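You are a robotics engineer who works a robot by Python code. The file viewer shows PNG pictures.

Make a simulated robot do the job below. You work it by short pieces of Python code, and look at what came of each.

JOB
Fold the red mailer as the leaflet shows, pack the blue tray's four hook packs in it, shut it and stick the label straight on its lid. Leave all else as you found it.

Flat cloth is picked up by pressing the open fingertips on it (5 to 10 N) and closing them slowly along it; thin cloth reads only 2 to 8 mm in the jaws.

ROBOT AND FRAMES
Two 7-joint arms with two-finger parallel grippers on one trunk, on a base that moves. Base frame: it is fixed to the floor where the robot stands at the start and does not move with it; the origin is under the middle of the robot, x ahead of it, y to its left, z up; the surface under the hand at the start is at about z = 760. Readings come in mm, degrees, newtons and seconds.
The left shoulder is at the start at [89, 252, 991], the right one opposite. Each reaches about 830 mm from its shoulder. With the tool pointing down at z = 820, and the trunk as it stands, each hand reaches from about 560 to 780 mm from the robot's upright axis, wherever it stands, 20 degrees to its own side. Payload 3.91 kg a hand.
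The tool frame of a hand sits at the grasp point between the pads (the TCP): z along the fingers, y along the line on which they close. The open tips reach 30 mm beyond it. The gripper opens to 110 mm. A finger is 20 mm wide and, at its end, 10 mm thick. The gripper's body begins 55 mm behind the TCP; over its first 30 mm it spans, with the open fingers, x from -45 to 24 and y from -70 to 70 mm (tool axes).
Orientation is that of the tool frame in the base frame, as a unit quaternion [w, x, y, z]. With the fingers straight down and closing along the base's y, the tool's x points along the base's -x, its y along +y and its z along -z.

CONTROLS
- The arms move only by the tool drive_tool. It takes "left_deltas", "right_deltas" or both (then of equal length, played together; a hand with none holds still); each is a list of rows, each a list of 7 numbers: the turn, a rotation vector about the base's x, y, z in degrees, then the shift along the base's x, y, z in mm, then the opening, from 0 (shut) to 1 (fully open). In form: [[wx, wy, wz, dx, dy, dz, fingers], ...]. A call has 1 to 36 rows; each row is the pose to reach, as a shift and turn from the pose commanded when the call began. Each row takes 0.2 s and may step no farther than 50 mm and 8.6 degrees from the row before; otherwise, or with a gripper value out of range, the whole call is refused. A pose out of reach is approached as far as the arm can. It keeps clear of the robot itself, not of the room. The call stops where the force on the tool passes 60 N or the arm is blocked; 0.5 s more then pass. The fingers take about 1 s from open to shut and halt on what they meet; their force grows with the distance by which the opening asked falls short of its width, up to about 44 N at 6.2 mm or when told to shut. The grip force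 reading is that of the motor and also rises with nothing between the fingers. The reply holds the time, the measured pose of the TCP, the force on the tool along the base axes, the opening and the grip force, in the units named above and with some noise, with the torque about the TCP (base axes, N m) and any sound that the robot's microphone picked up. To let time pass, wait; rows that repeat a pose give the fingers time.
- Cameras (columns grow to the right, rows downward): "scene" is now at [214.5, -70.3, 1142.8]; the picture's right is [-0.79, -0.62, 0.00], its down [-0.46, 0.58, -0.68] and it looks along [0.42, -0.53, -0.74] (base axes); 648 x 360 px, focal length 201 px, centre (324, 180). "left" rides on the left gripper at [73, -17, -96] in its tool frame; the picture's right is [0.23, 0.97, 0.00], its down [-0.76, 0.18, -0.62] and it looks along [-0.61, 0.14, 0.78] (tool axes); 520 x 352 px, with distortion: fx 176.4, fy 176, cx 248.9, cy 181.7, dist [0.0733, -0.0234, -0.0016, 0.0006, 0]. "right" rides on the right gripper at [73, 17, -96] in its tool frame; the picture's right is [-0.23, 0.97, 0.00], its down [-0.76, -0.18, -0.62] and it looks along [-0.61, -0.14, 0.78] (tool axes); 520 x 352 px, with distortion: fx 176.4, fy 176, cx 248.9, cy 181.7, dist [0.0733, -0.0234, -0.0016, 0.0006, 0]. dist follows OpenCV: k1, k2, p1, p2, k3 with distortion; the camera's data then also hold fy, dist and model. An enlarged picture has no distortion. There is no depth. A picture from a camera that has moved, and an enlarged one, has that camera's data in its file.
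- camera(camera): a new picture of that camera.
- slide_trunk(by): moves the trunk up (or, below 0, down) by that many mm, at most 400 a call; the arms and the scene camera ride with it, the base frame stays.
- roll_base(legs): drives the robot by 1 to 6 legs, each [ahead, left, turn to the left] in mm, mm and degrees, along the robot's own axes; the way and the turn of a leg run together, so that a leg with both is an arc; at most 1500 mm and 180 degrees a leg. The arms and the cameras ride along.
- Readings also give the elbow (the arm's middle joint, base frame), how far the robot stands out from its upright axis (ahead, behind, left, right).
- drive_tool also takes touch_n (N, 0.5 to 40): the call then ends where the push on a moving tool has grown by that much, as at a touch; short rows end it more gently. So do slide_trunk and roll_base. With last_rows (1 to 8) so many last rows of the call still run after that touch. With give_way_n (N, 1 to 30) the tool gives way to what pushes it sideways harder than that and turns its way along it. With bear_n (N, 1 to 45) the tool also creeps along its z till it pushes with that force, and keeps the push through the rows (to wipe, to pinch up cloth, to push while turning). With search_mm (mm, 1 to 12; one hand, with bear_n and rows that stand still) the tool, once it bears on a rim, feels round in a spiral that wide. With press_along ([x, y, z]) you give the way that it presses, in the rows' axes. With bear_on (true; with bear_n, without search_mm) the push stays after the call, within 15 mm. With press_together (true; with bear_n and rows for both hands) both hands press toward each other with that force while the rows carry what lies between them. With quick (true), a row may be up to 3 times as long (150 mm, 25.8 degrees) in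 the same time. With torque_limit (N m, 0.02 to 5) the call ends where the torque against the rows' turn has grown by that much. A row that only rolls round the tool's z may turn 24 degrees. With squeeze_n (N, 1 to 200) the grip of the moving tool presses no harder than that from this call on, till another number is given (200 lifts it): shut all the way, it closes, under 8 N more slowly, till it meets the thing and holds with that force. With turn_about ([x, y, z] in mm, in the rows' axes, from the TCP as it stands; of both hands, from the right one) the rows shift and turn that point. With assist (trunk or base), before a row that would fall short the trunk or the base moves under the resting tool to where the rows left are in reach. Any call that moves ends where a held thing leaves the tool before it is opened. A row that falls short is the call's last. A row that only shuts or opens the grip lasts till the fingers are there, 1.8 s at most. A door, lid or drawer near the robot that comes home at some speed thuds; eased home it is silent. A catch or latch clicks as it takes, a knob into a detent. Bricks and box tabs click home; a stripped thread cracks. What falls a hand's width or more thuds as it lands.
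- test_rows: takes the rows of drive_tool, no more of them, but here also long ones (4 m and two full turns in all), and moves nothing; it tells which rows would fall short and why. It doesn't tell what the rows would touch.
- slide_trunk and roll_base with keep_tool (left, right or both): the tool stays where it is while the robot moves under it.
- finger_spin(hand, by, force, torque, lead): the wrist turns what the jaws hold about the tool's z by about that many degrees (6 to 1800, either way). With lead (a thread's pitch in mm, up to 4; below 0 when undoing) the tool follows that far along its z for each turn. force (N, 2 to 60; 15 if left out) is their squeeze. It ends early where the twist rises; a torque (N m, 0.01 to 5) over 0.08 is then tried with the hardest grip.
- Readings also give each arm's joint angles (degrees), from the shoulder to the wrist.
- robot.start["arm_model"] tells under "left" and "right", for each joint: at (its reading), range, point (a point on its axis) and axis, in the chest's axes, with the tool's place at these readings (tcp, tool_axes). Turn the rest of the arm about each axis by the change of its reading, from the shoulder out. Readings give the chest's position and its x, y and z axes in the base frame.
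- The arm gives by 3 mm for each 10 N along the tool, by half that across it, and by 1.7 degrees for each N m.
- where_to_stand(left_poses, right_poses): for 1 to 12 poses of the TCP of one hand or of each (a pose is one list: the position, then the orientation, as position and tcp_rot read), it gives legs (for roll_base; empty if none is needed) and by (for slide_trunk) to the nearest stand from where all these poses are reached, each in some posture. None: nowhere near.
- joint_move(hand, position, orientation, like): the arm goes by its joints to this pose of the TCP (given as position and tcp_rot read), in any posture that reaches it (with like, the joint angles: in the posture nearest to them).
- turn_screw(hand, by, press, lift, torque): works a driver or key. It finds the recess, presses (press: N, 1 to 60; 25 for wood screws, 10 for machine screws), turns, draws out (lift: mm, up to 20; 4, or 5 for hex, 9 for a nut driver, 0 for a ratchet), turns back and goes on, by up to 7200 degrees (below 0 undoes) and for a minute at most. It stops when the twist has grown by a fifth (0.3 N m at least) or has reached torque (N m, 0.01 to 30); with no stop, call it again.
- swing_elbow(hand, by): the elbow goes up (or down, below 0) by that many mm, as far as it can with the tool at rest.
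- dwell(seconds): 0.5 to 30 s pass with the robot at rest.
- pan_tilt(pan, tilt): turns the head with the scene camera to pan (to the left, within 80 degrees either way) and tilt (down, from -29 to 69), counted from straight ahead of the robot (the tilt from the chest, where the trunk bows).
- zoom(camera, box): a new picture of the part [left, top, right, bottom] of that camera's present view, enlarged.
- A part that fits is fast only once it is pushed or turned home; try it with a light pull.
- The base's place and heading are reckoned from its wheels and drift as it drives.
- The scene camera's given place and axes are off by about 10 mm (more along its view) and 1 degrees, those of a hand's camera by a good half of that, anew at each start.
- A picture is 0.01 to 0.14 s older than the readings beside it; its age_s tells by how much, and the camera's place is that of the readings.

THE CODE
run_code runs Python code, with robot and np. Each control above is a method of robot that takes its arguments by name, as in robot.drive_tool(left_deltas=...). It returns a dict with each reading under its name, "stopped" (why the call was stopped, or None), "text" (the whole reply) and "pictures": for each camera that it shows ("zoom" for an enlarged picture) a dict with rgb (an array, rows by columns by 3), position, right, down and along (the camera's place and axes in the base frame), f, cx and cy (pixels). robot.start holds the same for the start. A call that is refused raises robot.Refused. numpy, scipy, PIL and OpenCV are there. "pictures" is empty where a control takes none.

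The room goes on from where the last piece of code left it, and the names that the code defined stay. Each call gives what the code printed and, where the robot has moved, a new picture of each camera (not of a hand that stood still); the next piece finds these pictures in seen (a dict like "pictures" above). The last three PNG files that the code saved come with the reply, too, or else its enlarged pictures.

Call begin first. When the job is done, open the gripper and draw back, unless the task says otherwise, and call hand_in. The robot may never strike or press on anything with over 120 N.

Request:
begin()

```text
The code runs in /workdir/runs/start0.
time: 0.0
left_position: [492.8, -81.3, 992.3]
left_tcp_rot: [0.0, -0.001, 1.0, 0.0]
left_force: [-0.9, -0.3, -0.4]
left_wrist_torque: [-0.02, 0.01, 0.02]
left_width: 110.2
left_finger_force: 0.1
left_joint angles: [148.2, -3.0, -85.1, 70.9, -70.2, 100.3, -103.3]
left_elbow: [395.7, 205.0, 1119.1]
right_position: [366.2, -401.7, 1002.2]
right_tcp_rot: [-0.001, -0.001, 1.0, 0.0]
right_force: [0.5, 1.5, -1.0]
right_wrist_torque: [0.01, -0.01, 0.01]
right_width: 109.9
right_finger_force: 0.1
right_joint angles: [44.1, 117.0, 13.9, 119.8, -55.7, 94.3, -147.4]
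right_elbow: [98.5, -544.4, 1152.1]
trunk travel left (down, up): [-250.0, 264.0]
robot x, y, heading: [-1.0, 0.6, -0.1]
stands out: [537.0, 321.0, 310.0, 625.0]
chest position: [72.8, -0.4, 1002.5]
chest axes: [[0.8068, 0.0, -0.5908], [0.0, 1.0, 0.0], [0.5908, 0.0, 0.8068]]
head pan, tilt: [-51.8, 47.5]
at 0 s; pictures: scene, right, left
```

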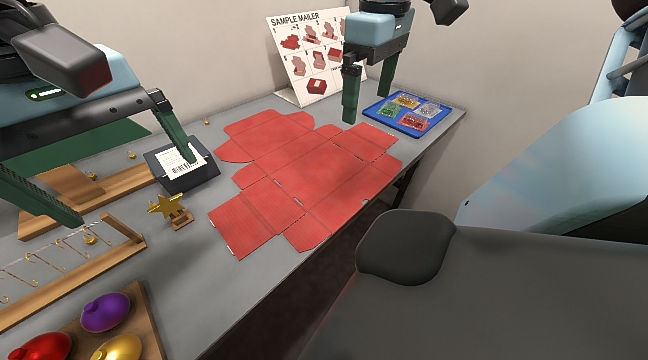

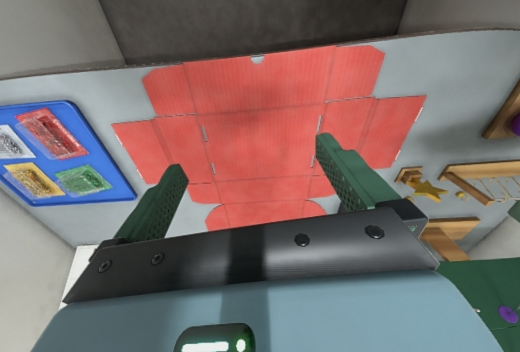

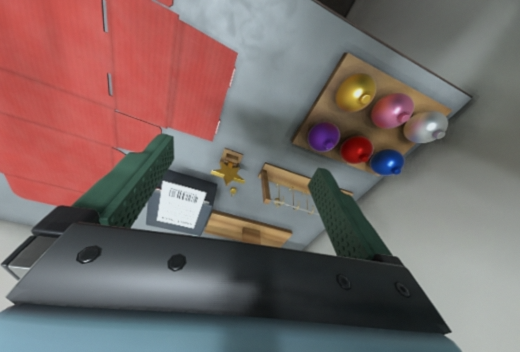

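```python
import numpy as np, cv2
from PIL import Image
print(robot.start.keys())
r=robot.zoom(camera="scene", box=[250,0,380,115])
print(r['text'])
Image.fromarray(r['pictures']['zoom']['rgb']).save('z1.png')
r=robot.zoom(camera="scene", box=[190,90,420,270])
Image.fromarray(r['pictures']['zoom']['rgb']).save('z2.png')
for k,p in robot.start['pictures'].items():
    print(k,{a:b for a,b in p.items() if a!='rgb'})
print(robot.start['arm_model'])
```

```text
dict_keys(['stopped', 'text', 'time', 'left_position', 'left_tcp_rot', 'left_force', 'left_wrist_torque', 'left_width', 'left_finger_force', 'left_joint angles', 'left_elbow', 'right_position', 'right_tcp_rot', 'right_force', 'right_wrist_torque', 'right_width', 'right_finger_force', 'right_joint angles', 'right_elbow', 'trunk travel left (down, up)', 'robot x, y, heading', 'stands out', 'chest position', 'chest axes', 'head pan, tilt', 'pictures', 'arm_model'])
3.13 times; it has an f, cx and cy of its own
scene {'position': array([ 214.5,  -70.3, 1142.8]), 'right': array([-0.7856, -0.6188,  0.    ]), 'down': array([-0.4559,  0.5788, -0.6762]), 'along': array([ 0.4184, -0.5312, -0.7367]), 'f': 200.9, 'cx': 324.0, 'cy': 180.0, 'age_s': 0.026}
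right {'position': array([ 295.4, -385.2, 1098.2]), 'right': array([0.2271, 0.9738, 0.0019]), 'down': array([ 0.7603, -0.1785,  0.6247]), 'along': array([ 0.6087, -0.1404, -0.781 ]), 'f': 176.4, 'cx': 248.9, 'cy': 181.7, 'fy': 176.0, 'dist': array([ 0.0733, -0.0234, -0.0016,  0.0006,  0.    ]), 'model': 'radial', 'age_s': 0.022}
left {'position': array([ 418.7,  -97.7, 1087.9]), 'right': array([-0.2266,  0.9739, -0.001 ]), 'down': array([0.7612, 0.1778, 0.6236]), 'along': array([ 0.6076,  0.1405, -0.7817]), 'f': 176.4, 'cx': 248.9, 'cy': 181.7, 'fy': 176.0, 'dist': array([ 0.0733, -0.0234, -0.0016,  0.0006,  0.    ]), 'model': 'radial', 'age_s': 0.021}
{'left': {'at': [148.17, -3.01, -85.09, 70.89, -70.21, 100.25, -103.25], 'range': [[-66.0, 170.0], [-23.0, 147.0], [-147.0, 147.0], [2.0, 144.0], [-164.0, 164.0], [-115.0, 115.0], [-172.0, 172.0]], 'point': [[20.0, 182.0, 0.0], [20.0, 252.0, 0.0], [72.6, 246.8, 84.7], [192.3, 204.7, 282.4], [215.8, 118.9, 333.8], [232.1, -81.1, 392.0], [264.6, -81.1, 347.6]], 'axis': [[0.0, -1.0, 0.0], [-0.8496, 0.0, 0.5275], [-0.5267, 0.0524, -0.8484], [0.8441, -0.0855, -0.5293], [-0.0777, 0.9573, -0.2785], [0.785, 0.231, 0.5748], [-0.591, 0.0008, 0.8067]], 'slides': [False, False, False, False, False, False, False], 'tcp': [344.4, -81.2, 238.7], 'tool_axes': [[-0.8067, -0.0018, -0.591], [-0.0009, 1.0, -0.0017], [0.591, -0.0008, -0.8067]]}, 'right': {'at': [44.07, 117.05, 13.92, 119.8, -55.66, 94.3, -147.35], 'range': [[-66.0, 170.0], [-23.0, 147.0], [-147.0, 147.0], [2.0, 144.0], [-164.0, 164.0], [-115.0, 115.0], [-172.0, 172.0]], 'point': [[20.0, -182.0, 0.0], [20.0, -252.0, 0.0], [-11.6, -340.9, 32.6], [-68.8, -545.1, 133.6], [-6.6, -513.8, 209.2], [125.6, -401.5, 325.6], [158.1, -401.5, 281.3]], 'axis': [[0.0, -1.0, 0.0], [-0.7185, 0.0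, -0.6955], [-0.3163, -0.8906, 0.3267], [-0.7741, 0.4414, 0.4538], [0.633, 0.5375, 0.5571], [-0.435, 0.8423, -0.3184], [0.5911, 0.0004, -0.8066]], 'slides': [False, False, False, False, False, False, False], 'tcp': [237.9, -401.5, 172.4], 'tool_axes': [[-0.8066, 0.0005, -0.5911], [0.0002, 1.0, 0.0006], [0.5911, 0.0004, -0.8066]]}}
at 0 s; pictures: z1.png, z2.png
```

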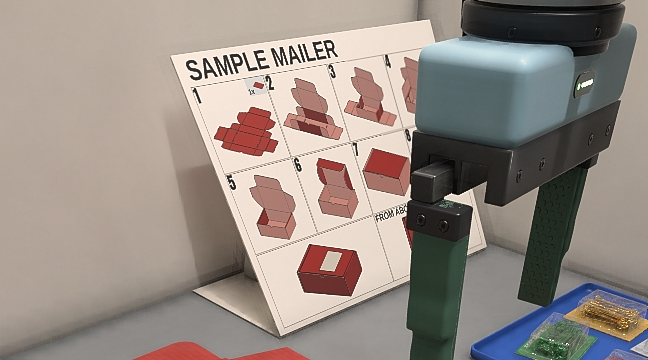

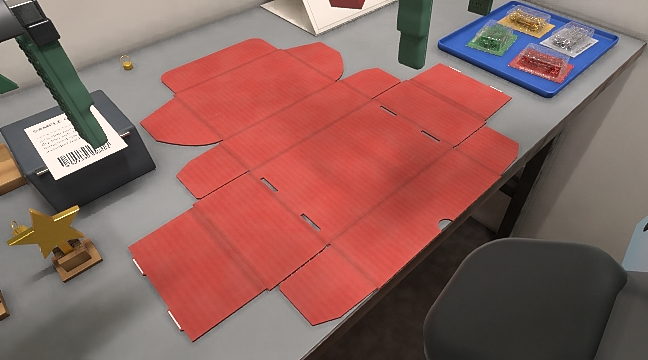

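```python
from scipy.spatial.transform import Rotation as Rot
np.set_printoptions(precision=1, suppress=True, linewidth=160)
S={'last':robot.start}
def q2R(q): return Rot.from_quat([q[1],q[2],q[3],q[0]])
def R2q(R):
    q=R.as_quat(); return [q[3],q[0],q[1],q[2]]
def ray(p,u,v):
    fy=p.get('fy',p['f'])
    if 'dist' in p and p['dist'] is not None:
        K=np.array([[p['f'],0,p['cx']],[0,fy,p['cy']],[0,0,1.]])
        x,y=cv2.undistortPointsIter(np.array([[[u,v]]],float),K,np.array(p['dist']),None,None,(cv2.TERM_CRITERIA_COUNT|cv2.TERM_CRITERIA_EPS,100,1e-9))[0,0]
    else:
        x,y=(u-p['cx'])/p['f'],(v-p['cy'])/fy
    d=np.array(p['along'])+x*np.array(p['right'])+y*np.array(p['down'])
    return np.array(p['position'],float),d/np.linalg.norm(d)
def onz(p,u,v,z=760):
    o,d=ray(p,u,v); return o+d*(z-o[2])/d[2]
def proj(p,P):
    P=np.atleast_2d(np.array(P,float))-np.array(p['position'])
    c=np.stack([P@np.array(p['right']),P@np.array(p['down']),P@np.array(p['along'])],1)
    fy=p.get('fy',p['f'])
    K=np.array([[p['f'],0,p['cx']],[0,fy,p['cy']],[0,0,1.]])
    d=np.array(p['dist']) if 'dist' in p and p['dist'] is not None else np.zeros(5)
    return cv2.projectPoints(c.reshape(-1,1,3),np.zeros(3),np.zeros(3),K,d)[0].reshape(-1,2)
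def tri(*obs):
    A=np.zeros((3,3));b=np.zeros(3);rs=[]
    for p,u,v in obs:
        o,d=ray(p,u,v);M=np.eye(3)-np.outer(d,d);A+=M;b+=M@o;rs.append((o,M))
    X=np.linalg.solve(A,b)
    return X,[float(np.linalg.norm(M@(X-o))) for o,M in rs]
def ortho(p,x0,x1,y0,y1,z=760,s=2.0,grid=50):
    # top view: up = +x, left = +y
    H=int((x1-x0)*s);W=int((y1-y0)*s)
    xs=x1-(np.arange(H)+.5)/s; ys=y1-(np.arange(W)+.5)/s
    X,Y=np.meshgrid(xs,ys,indexing='ij')
    P=np.stack([X,Y,np.full_like(X,z)],-1).reshape(-1,3)-np.array(p['position'])
    cz=P@np.array(p['along']);a=(P@np.array(p['right']))/cz;b=(P@np.array(p['down']))/cz
    r2=a*a+b*b
    if 'dist' in p and p['dist'] is not None:
        k1,k2,p1,p2,k3=p['dist'];k=1+k1*r2+k2*r2**2
        a,b=a*k+2*p1*a*b+p2*(r2+2*a*a),b*k+p1*(r2+2*b*b)+2*p2*a*b
    u=p['f']*a+p['cx'];v=p.get('fy',p['f'])*b+p['cy']
    u[(cz<=0)|(r2>3.6)]=-100
    im=cv2.remap(p['rgb'],u.reshape(H,W).astype('f4'),v.reshape(H,W).astype('f4'),cv2.INTER_CUBIC)
    if grid:
        for x in range(int(np.ceil(x0/grid))*grid,int(x1)+1,grid):
            r=int((x1-x)*s);cv2.line(im,(0,r),(12,r),(255,255,0),1);cv2.putText(im,str(x),(14,r+4),0,0.4,(255,255,0),1)
            for y in range(int(np.ceil(y0/grid))*grid,int(y1)+1,grid):
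                c=int((y1-y)*s);cv2.drawMarker(im,(c,r),(0,255,255),cv2.MARKER_CROSS,7,1)
        for y in range(int(np.ceil(y0/grid))*grid,int(y1)+1,grid):
            c=int((y1-y)*s);cv2.putText(im,str(y),(c-16,12),0,0.4,(255,255,0),1)
    return im
def save(im,n): Image.fromarray(im).save(n)
sp=robot.start['pictures']
save(ortho(sp['scene'],200,800,-900,100,760,1.3),'o1.png')
save(ortho(sp['right'],200,800,-900,100,760,1.3),'o2.png')
save(ortho(sp['left'],200,800,-700,300,760,1.3),'o3.png')
```

```text
at 0 s; pictures: o1.png, o2.png, o3.png
```

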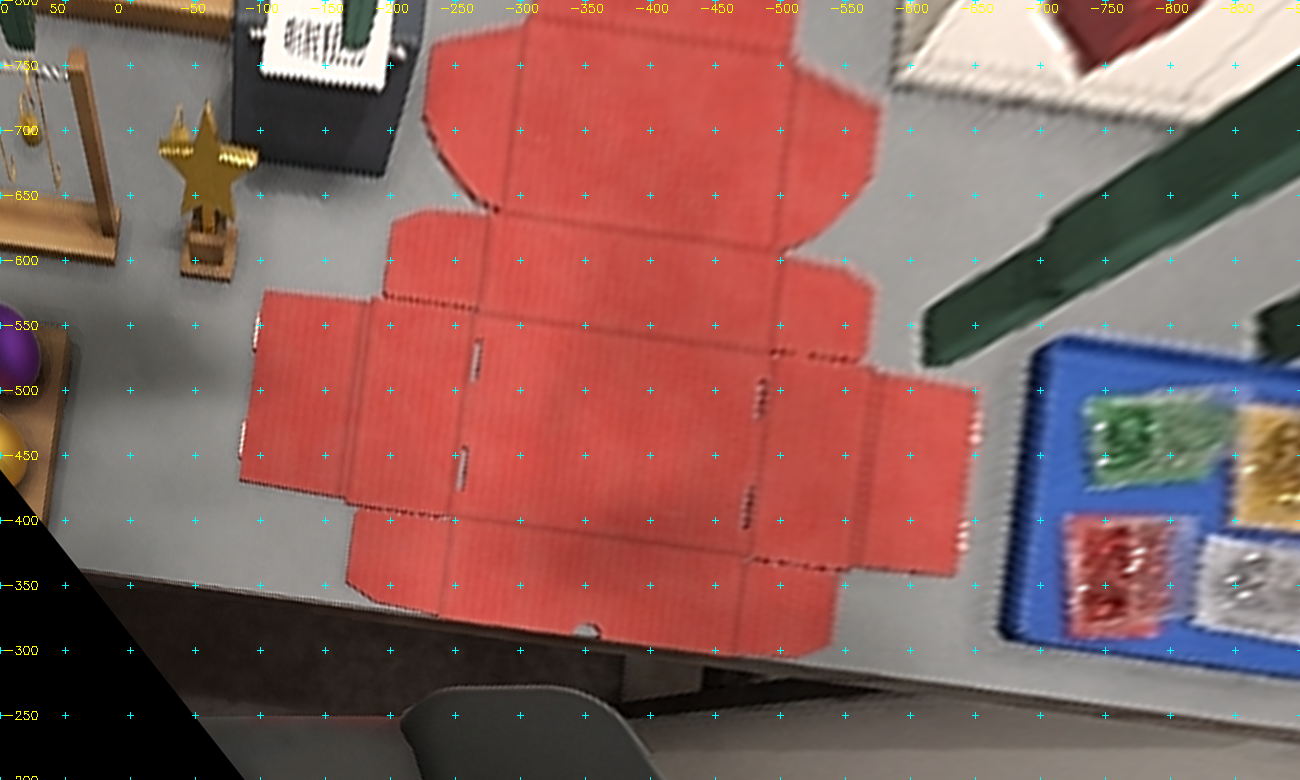

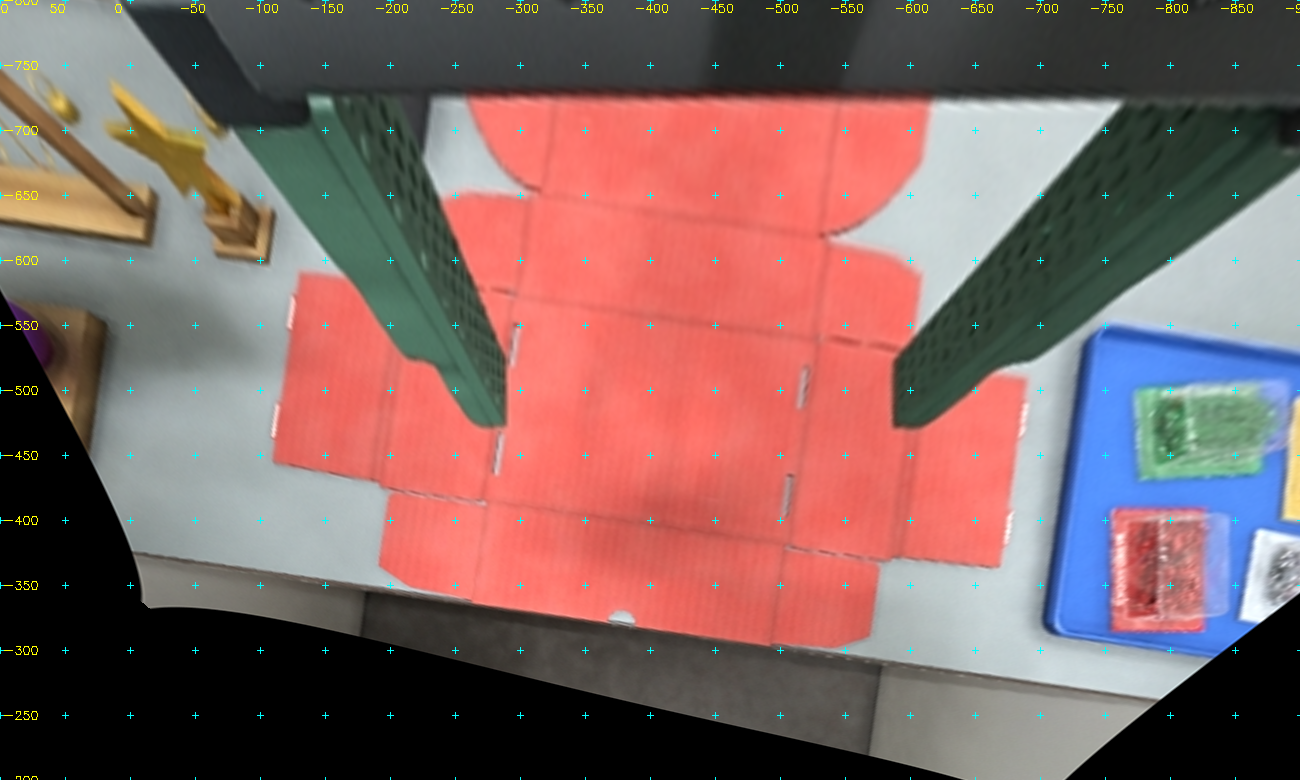

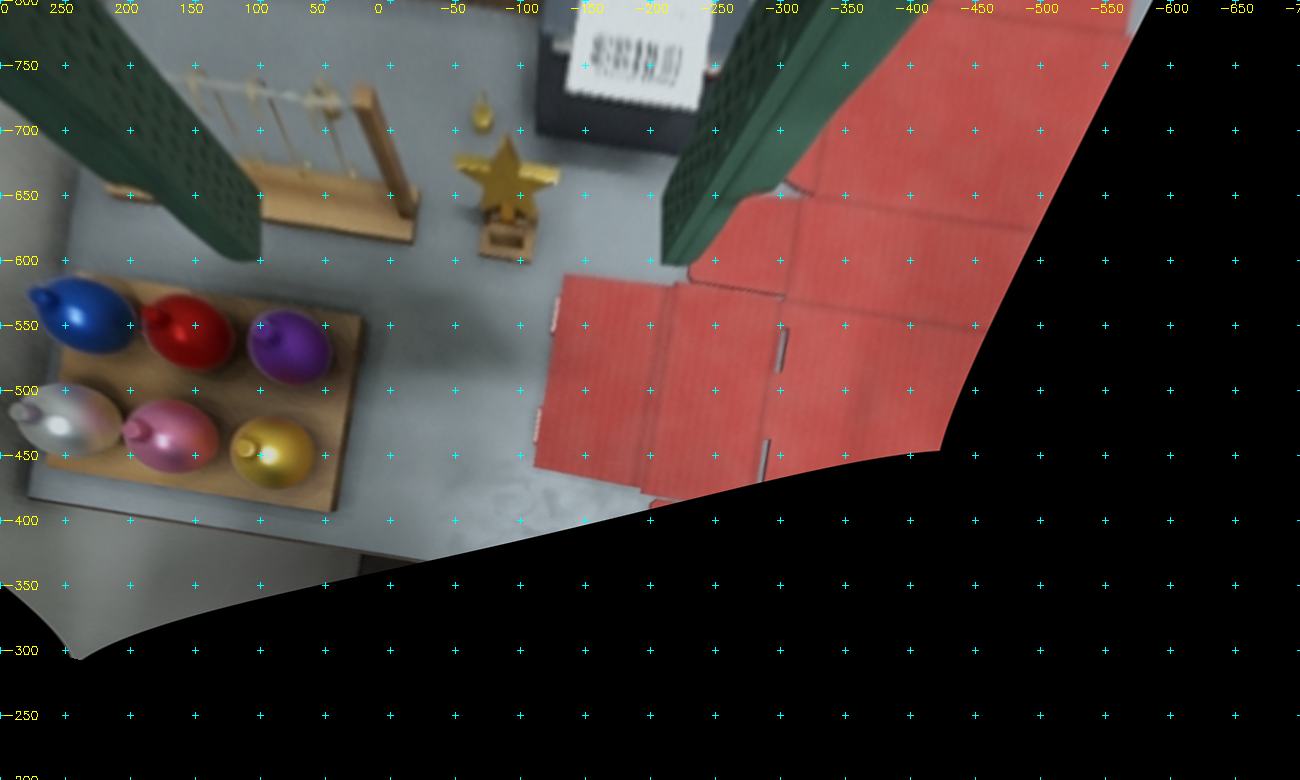

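```python
CMD={}
def upd(r):
    S['last']=r; return r
def pos(h): return np.array(S['last'][h+'_position'],float)
def rot(h): return q2R(S['last'][h+'_tcp_rot'])
def brief(r,hs=('left','right')):
    s='t=%.1f stopped=%s'%(r['time'],r['stopped'])
    for h in hs:
        R=q2R(r[h+'_tcp_rot']).as_matrix()
        s+='\n %s p=%s z=%s y=%s F=%s w=%.1f gf=%.1f'%(h,np.array(r[h+'_position']),np.array2string(R[:,2],precision=2),np.array2string(R[:,1],precision=2),np.array(r[h+'_force']),r[h+'_width'],r[h+'_finger_force'])
    print(s)
rows=[[0,0,0,-10*i,10*i,15*i,1] for i in range(1,7)]
print(robot.test_rows(right_deltas=rows)['text'])
r=upd(robot.drive_tool(right_deltas=rows)); print(r['text'])
```

```text
every row is in reach
time: 1.6
left_position: [492.7, -81.3, 992.3]
left_tcp_rot: [0.0, -0.001, 1.0, 0.0]
left_force: [-0.1, 0.8, 0.1]
left_wrist_torque: [0.01, 0.01, 0.03]
left_width: 110.2
left_finger_force: 0.1
left_joint angles: [148.2, -3.0, -85.1, 70.9, -70.2, 100.3, -103.3]
left_elbow: [395.7, 205.0, 1119.1]
right_position: [307.2, -342.0, 1093.9]
right_tcp_rot: [0.0, -0.001, 1.0, -0.001]
right_force: [-0.4, 0.4, -0.4]
right_wrist_torque: [-0.02, 0.0, 0.02]
right_width: 109.9
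right_finger_force: 0.1
right_joint angles: [50.7, 126.2, 25.0, 119.6, -38.1, 101.6, -141.1]
right_elbow: [61.7, -517.9, 1197.9]
right joints allow a turn about the tool's z of: [330.0, -40.0]
trunk travel left (down, up): [-250.0, 264.0]
robot x, y, heading: [-1.0, 0.6, -0.1]
stands out: [537.0, 321.0, 310.0, 594.0]
chest position: [72.7, -0.3, 1002.5]
chest axes: [[0.8069, 0.0, -0.5907], [0.0, 1.0, -0.0001], [0.5907, 0.0001, 0.8069]]
head pan, tilt: [-51.8, 47.5]
at 2 s; pictures: scene, right
```

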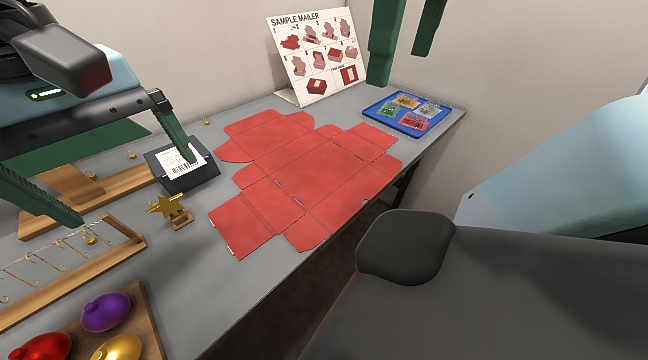

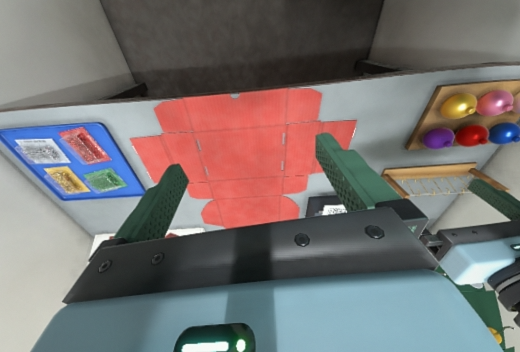

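```python
def zoom(cam,box,name=None,up=1):
    r=robot.zoom(camera=cam,box=[int(b) for b in box]); p=r['pictures']['zoom']
    if name:
        im=p['rgb']
        if up!=1: im=cv2.resize(im,None,fx=up,fy=up,interpolation=cv2.INTER_CUBIC)
        save(im,name)
    return p
zoom('scene',[265,5,370,64],'z1.png',2)
zoom('scene',[270,45,375,105],'z2.png',2)
```

```text
at 2 s; pictures: z1.png, z2.png
```

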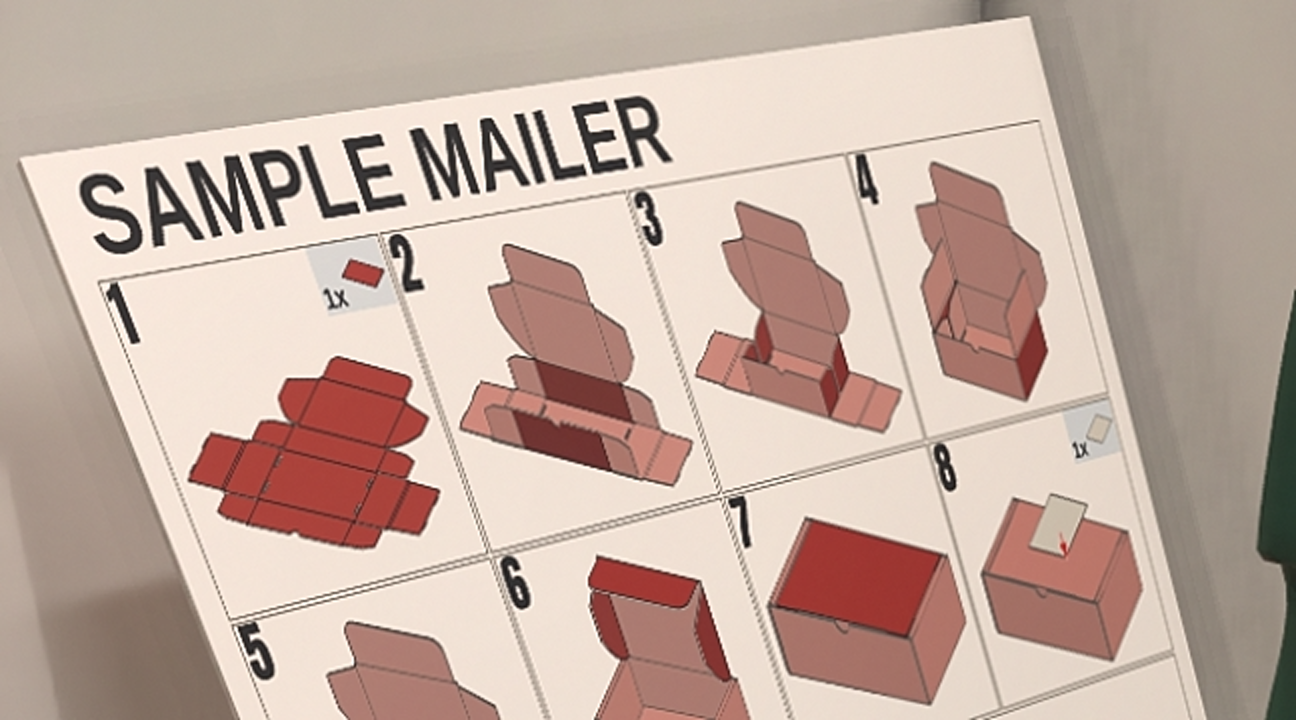

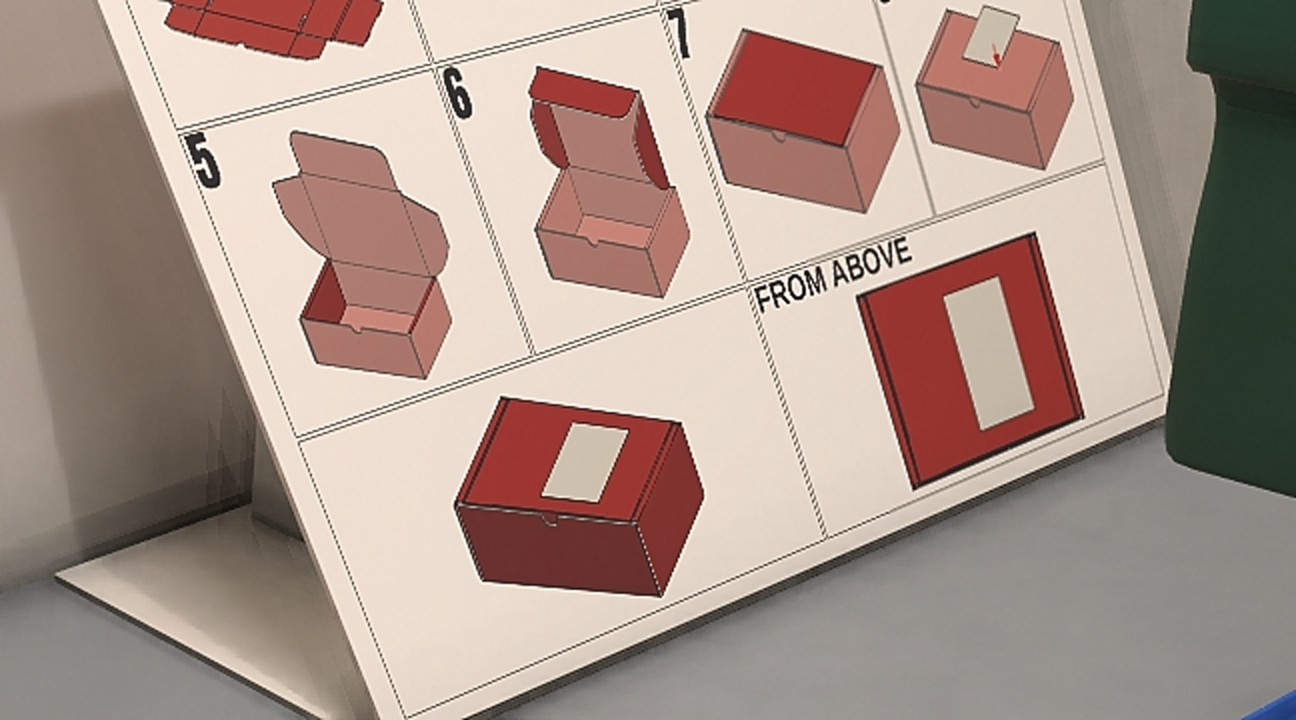

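```python
p=seen['scene']
for uv in [(466,111),(400,85),(273,94),(196,358)]: print(uv,onz(p,*uv))
p=seen['right']
save(ortho(p,-100,1000,-1200,400,760,0.8,100),'o2.png')
save(ortho(seen['scene'],100,1200,-1200,400,760,0.8,100),'o1.png')
```

```text
(466, 111) [ 229.3 -956.3  760. ]
(400, 85) [  523.7 -1024.5   760. ]
(273, 94) [ 910.4 -602.7  760. ]
(196, 358) [361.9  37.5 760. ]
at 2 s; pictures: o2.png, o1.png
```

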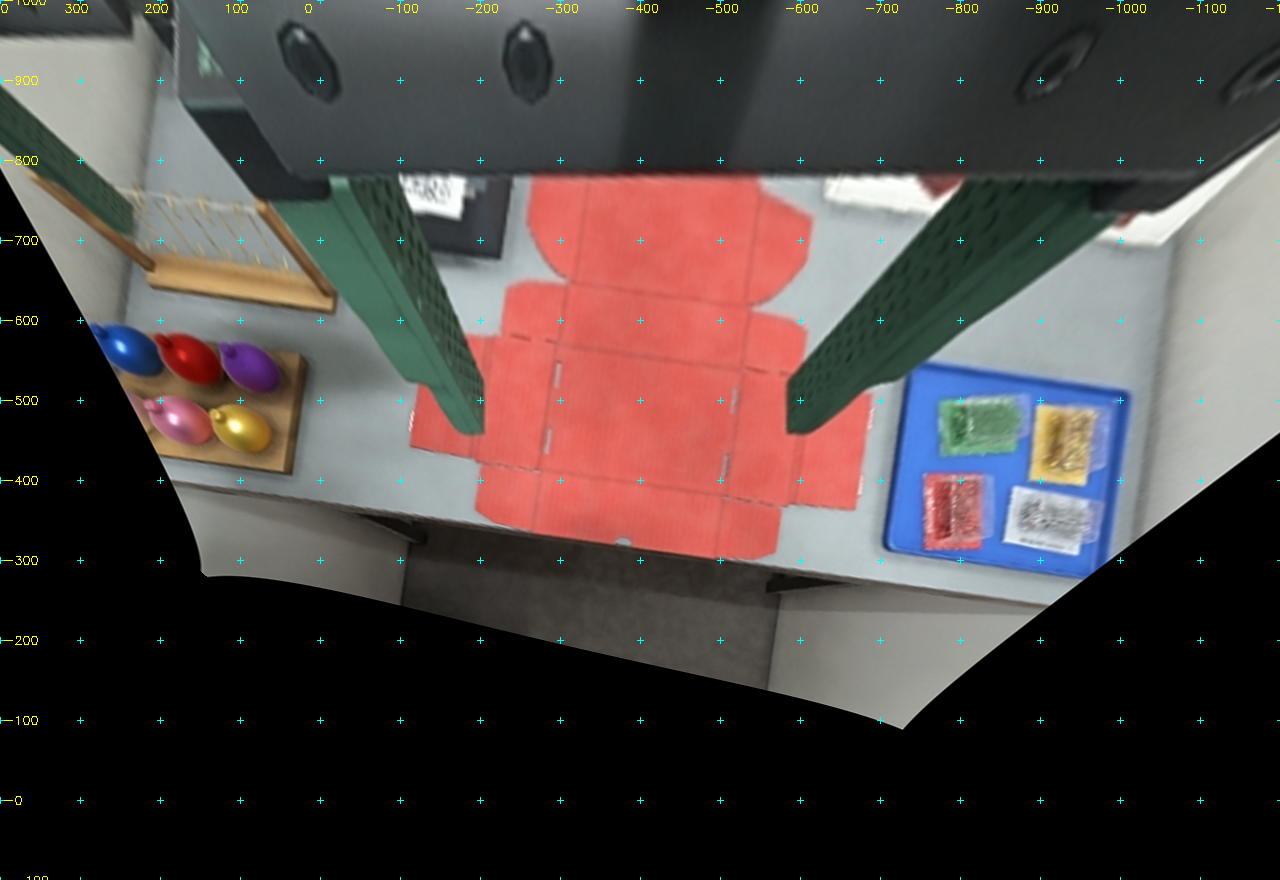

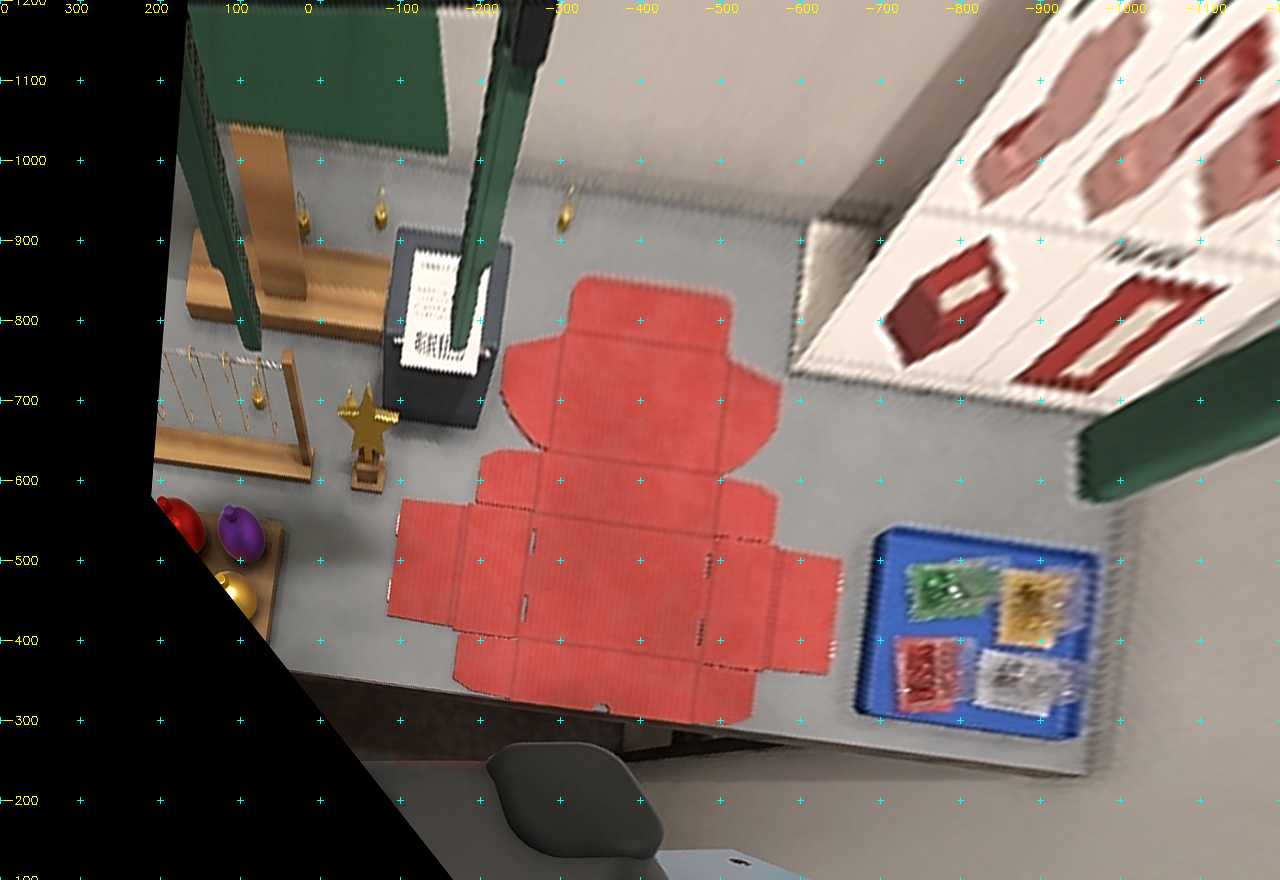

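```python
def mkrows(p0,R0,wps,g0,mm=40,deg=7):
    # wps: list of (p,R,g); returns rows relative to p0,R0
    rows=[];pp,RR,gg=np.array(p0,float),R0,g0
    for p,R,g in wps:
        p=np.array(p,float);dv=(R*RR.inv()).as_rotvec()
        n=max(1,int(np.ceil(max(np.linalg.norm(p-pp)/mm,np.degrees(np.linalg.norm(dv))/deg))))
        for i in range(1,n+1):
            t=i/n;Ri=Rot.from_rotvec(dv*t)*RR
            rows.append(list(np.degrees((Ri*R0.inv()).as_rotvec()))+list(pp+(p-pp)*t-p0)+[gg+(g-gg)*t])
        pp,RR,gg=p,R,g
    return rows
DOWN=q2R([0,0,1,0])
rl=mkrows(pos('left'),rot('left'),[([430,120,1080],DOWN,1)],1)
rr=mkrows(pos('right'),rot('right'),[([430,-200,1080],DOWN,1)],1,mm=30)
print(robot.test_rows(left_deltas=rl)['text']);print(robot.test_rows(right_deltas=rr)['text'])
r=upd(robot.drive_tool(left_deltas=rl));r=upd(robot.drive_tool(right_deltas=rr));print(r['text'])
```

```text
every row is in reach
every row is in reach
time: 5.2
left_position: [481.0, -65.5, 1002.3]
left_tcp_rot: [0.0, -0.001, 1.0, 0.0]
left_force: [0.0, -1.0, -0.3]
left_wrist_torque: [0.01, 0.01, -0.02]
left_width: 110.2
left_finger_force: 0.0
left_joint angles: [148.8, 0.1, -83.8, 75.7, -69.3, 101.1, -101.1]
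left_elbow: [396.1, 224.9, 1123.4]
right_position: [431.2, -197.5, 1080.4]
right_tcp_rot: [-0.001, -0.001, 1.0, 0.0]
right_force: [-0.2, -0.3, -0.1]
right_wrist_torque: [-0.01, 0.02, 0.01]
right_width: 109.9
right_finger_force: 0.1
right_joint angles: [8.5, 142.8, 58.9, 103.6, -42.4, 92.8, -126.2]
right_elbow: [232.9, -434.5, 1232.9]
right joints allow a turn about the tool's z of: [300.0, -60.0]
trunk travel left (down, up): [-250.0, 264.0]
robot x, y, heading: [-1.0, 0.6, -0.1]
stands out: [526.0, 321.0, 307.0, 511.0]
chest position: [72.7, -0.4, 1002.9]
chest axes: [[0.8071, 0.0, -0.5904], [0.0001, 1.0, 0.0], [0.5904, -0.0001, 0.8071]]
head pan, tilt: [-51.8, 47.5]
stops so far: 1
at 5 s; pictures: scene, right, left
```

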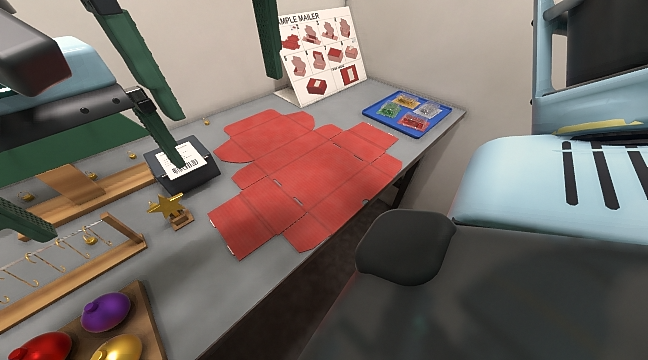

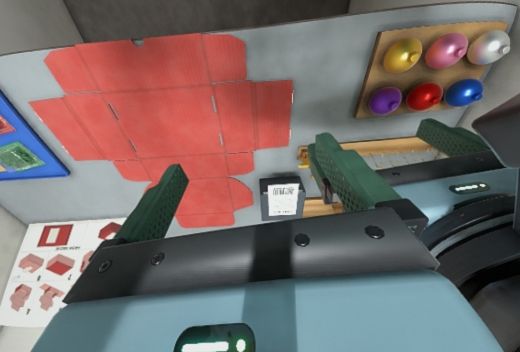

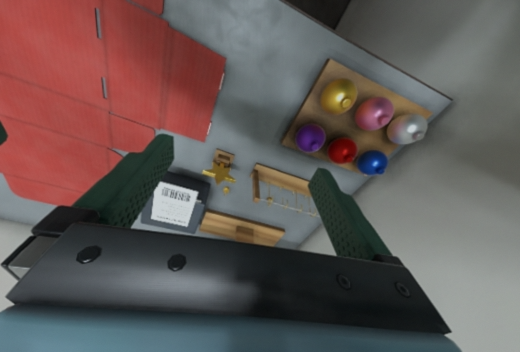

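```python
r=upd(robot.roll_base(legs=[[-20,-325,0]]));print(r['text'])
```

```text
time: 8.8
left_position: [461.6, -394.7, 1001.9]
left_tcp_rot: [0.0, -0.002, 1.0, -0.001]
left_force: [0.3, 0.0, 0.4]
left_wrist_torque: [-0.03, 0.01, 0.02]
left_width: 110.2
left_finger_force: 0.0
left_joint angles: [148.8, 0.2, -83.8, 75.7, -69.2, 101.1, -101.1]
left_elbow: [373.0, -103.1, 1125.4]
right_position: [411.0, -525.9, 1080.1]
right_tcp_rot: [-0.001, -0.001, 1.0, 0.0]
right_force: [0.5, -0.1, -0.3]
right_wrist_torque: [0.0, 0.04, 0.01]
right_width: 109.9
right_finger_force: 0.0
right_joint angles: [8.7, 142.7, 58.8, 103.7, -42.4, 92.7, -126.3]
right_elbow: [216.1, -761.0, 1233.5]
trunk travel left (down, up): [-250.0, 264.0]
robot x, y, heading: [-19.1, -327.1, 0.1]
stands out: [526.0, 321.0, 308.0, 510.0]
chest position: [53.2, -328.7, 1003.5]
chest axes: [[0.807, 0.0012, -0.5906], [-0.0017, 1.0, -0.0004], [0.5906, 0.0013, 0.807]]
head pan, tilt: [-51.8, 47.5]
stops so far: 1
at 9 s; pictures: scene, right, left
```

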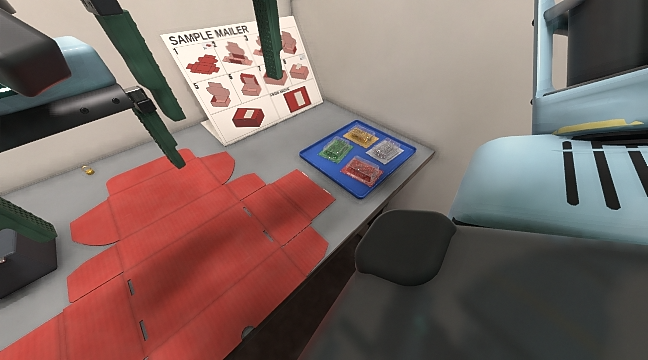

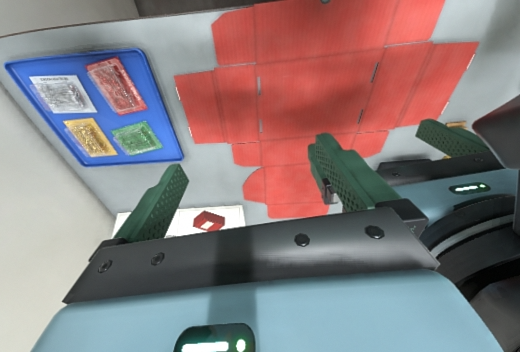

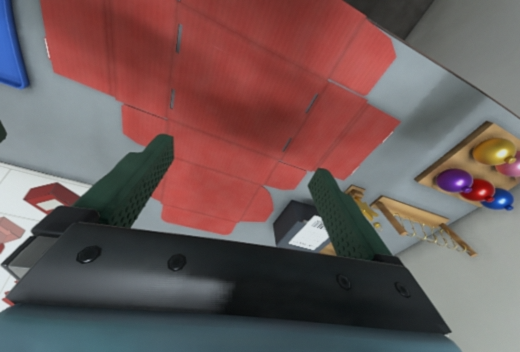

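```python
r=upd(robot.roll_base(legs=[[0,0,-8]]));brief(r)
if r['stopped'] is None:
    rl=mkrows(pos('left'),rot('left'),[([450,-190,1080],rot('left'),1)],1)
    print(robot.test_rows(left_deltas=rl)['text'])
    r=upd(robot.drive_tool(left_deltas=rl));brief(r)
    r=upd(robot.pan_tilt(pan=0,tilt=25));print(r['text'])
```

```text
t=9.9 stopped=None
 left p=[ 447.2 -462.6 1002.6] z=[-0.  0. -1.] y=[ 0.14  0.99 -0.  ] F=[ 0.2 -0.6  0. ] w=110.2 gf=0.1
 right p=[ 377.9 -586.5 1078.9] z=[ 0.  0. -1.] y=[0.14 0.99 0.  ] F=[-0.2 -0.2  0.4] w=109.9 gf=0.0
every row is in reach
t=11.9 stopped=None
 left p=[ 453.2 -190.1 1081.4] z=[-0. -0. -1.] y=[ 0.14  0.99 -0.  ] F=[0.6 0.4 0.1] w=110.2 gf=0.1
 right p=[ 377.5 -586.9 1079.2] z=[ 0.  0. -1.] y=[0.14 0.99 0.  ] F=[ 0.  -0.3  0.3] w=109.9 gf=0.1
time: 13.5
left_position: [453.3, -190.5, 1081.1]
left_tcp_rot: [0.0, 0.071, 0.998, 0.0]
left_force: [0.0, -0.5, 0.8]
left_wrist_torque: [0.0, 0.0, 0.0]
left_width: 110.2
left_finger_force: 0.1
left_joint angles: [154.1, 40.9, -76.7, 100.5, -60.8, 115.4, -111.0]
left_elbow: [362.8, 66.9, 1124.9]
right_position: [377.7, -586.9, 1079.0]
right_tcp_rot: [0.0, 0.073, 0.997, 0.0]
right_force: [0.5, 1.1, 0.5]
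right_wrist_torque: [0.01, -0.02, 0.01]
right_width: 109.9
right_finger_force: 0.1
right_joint angles: [8.6, 142.7, 58.8, 103.8, -42.5, 92.6, -126.3]
right_elbow: [150.5, -792.5, 1235.9]
trunk travel left (down, up): [-250.0, 264.0]
robot x, y, heading: [-22.5, -328.0, -8.3]
stands out: [495.0, 321.0, 521.0, 511.0]
chest position: [53.1, -339.4, 1003.9]
chest axes: [[0.7992, -0.1155, -0.5899], [0.1431, 0.9897, 0.0], [0.5838, -0.0844, 0.8075]]
head pan, tilt: [0.0, 25.0]
stops so far: 1
at 13 s; pictures: scene, right, left
```

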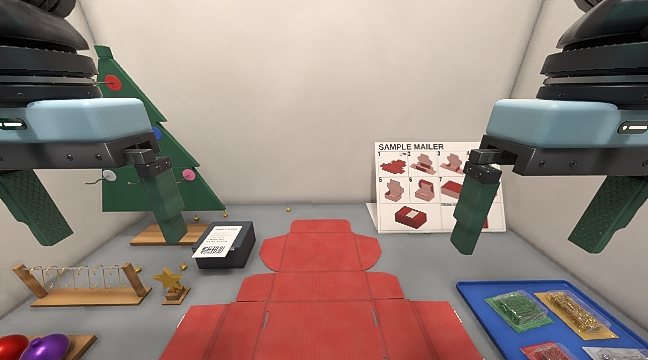

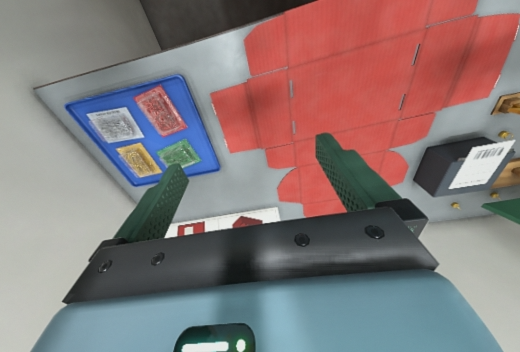

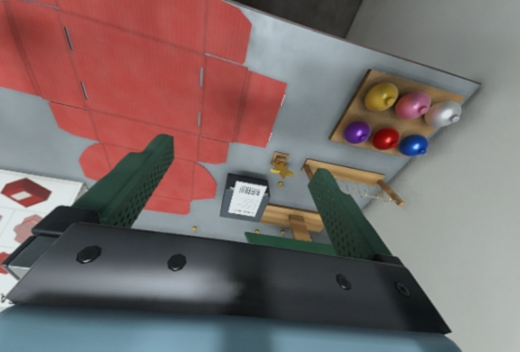

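```python
zoom('scene',[370,140,500,213],'z1.png',2)
zoom('scene',[170,210,280,275],'z2.png',2)
zoom('scene',[450,265,630,360],'z3.png',2)
r=upd(robot.pan_tilt(pan=0,tilt=60))
```

```text
at 15 s; pictures: scene, z1.png, z2.png, z3.png
```

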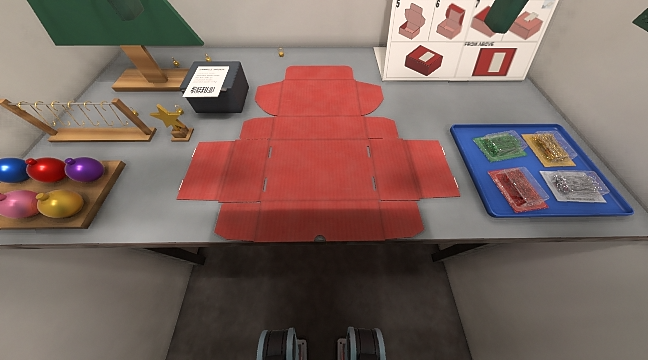

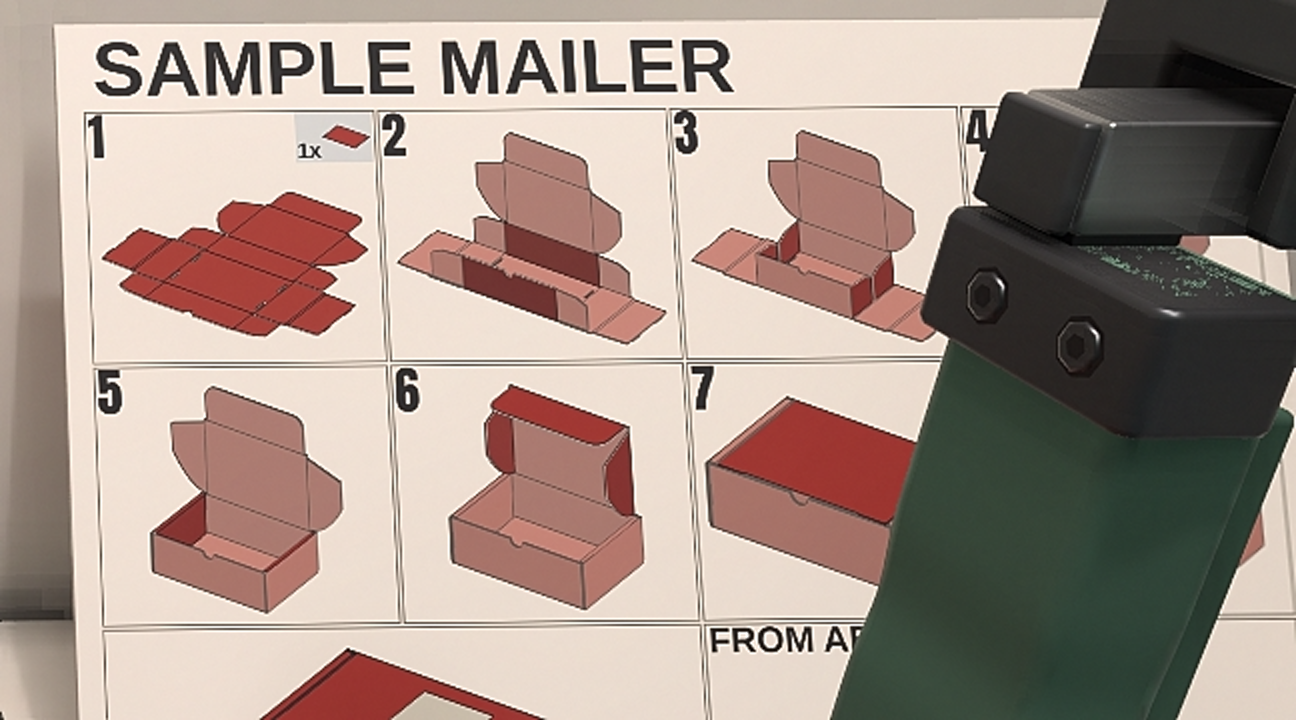

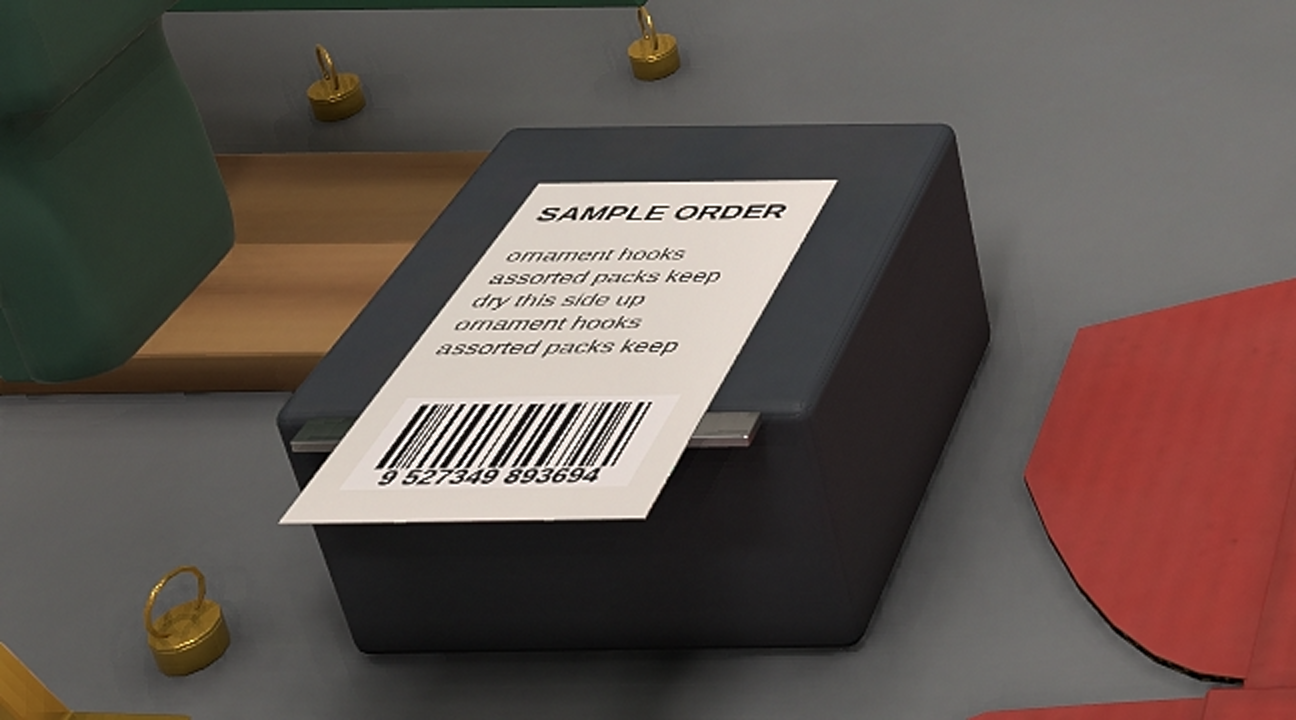

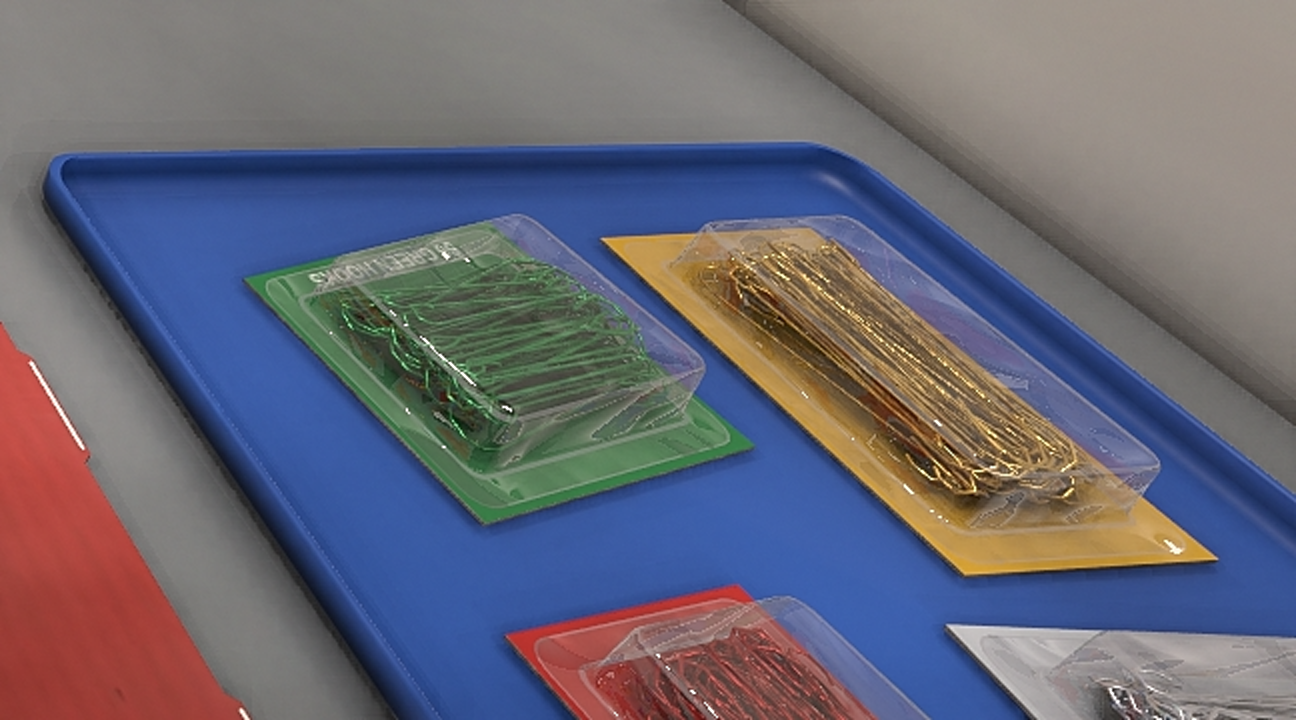

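```python
TH=-8.3; RW=Rot.from_euler('z',TH,degrees=True); OW=np.array([475.,-401.,760.])
def toW(P): return RW.inv().apply(np.array(P,float)-OW)
def toB(P): return RW.apply(np.array(P,float))+OW
def camW(p):
    q=dict(p);q['position']=toW(p['position'])
    for k in('right','down','along'): q[k]=RW.inv().apply(np.array(p[k],float))
    return q
def cam(c,name=None,up=1):
    p=camW(robot.camera(camera=c)['pictures'][c])
    if name: save(cv2.resize(p['rgb'],None,fx=up,fy=up,interpolation=cv2.INTER_CUBIC),name)
    return p
def zw(c,box,name=None,up=1): return camW(zoom(c,box,name,up))
ps=cam('scene');pl=cam('left');pr=cam('right')
save(ortho(ps,-200,420,-320,320,1.5,2),'o1.png')
save(ortho(pl,-200,420,-320,320,1.5,2),'o2.png')
save(ortho(pr,-200,420,-320,320,1.5,2),'o3.png')
print(ps['position'],toW([-22.5,-328,760]))
```

```text
[-267.2    0.1  366. ] [-502.8    0.4    0. ]
at 15 s; pictures: o1.png, o2.png, o3.png
```

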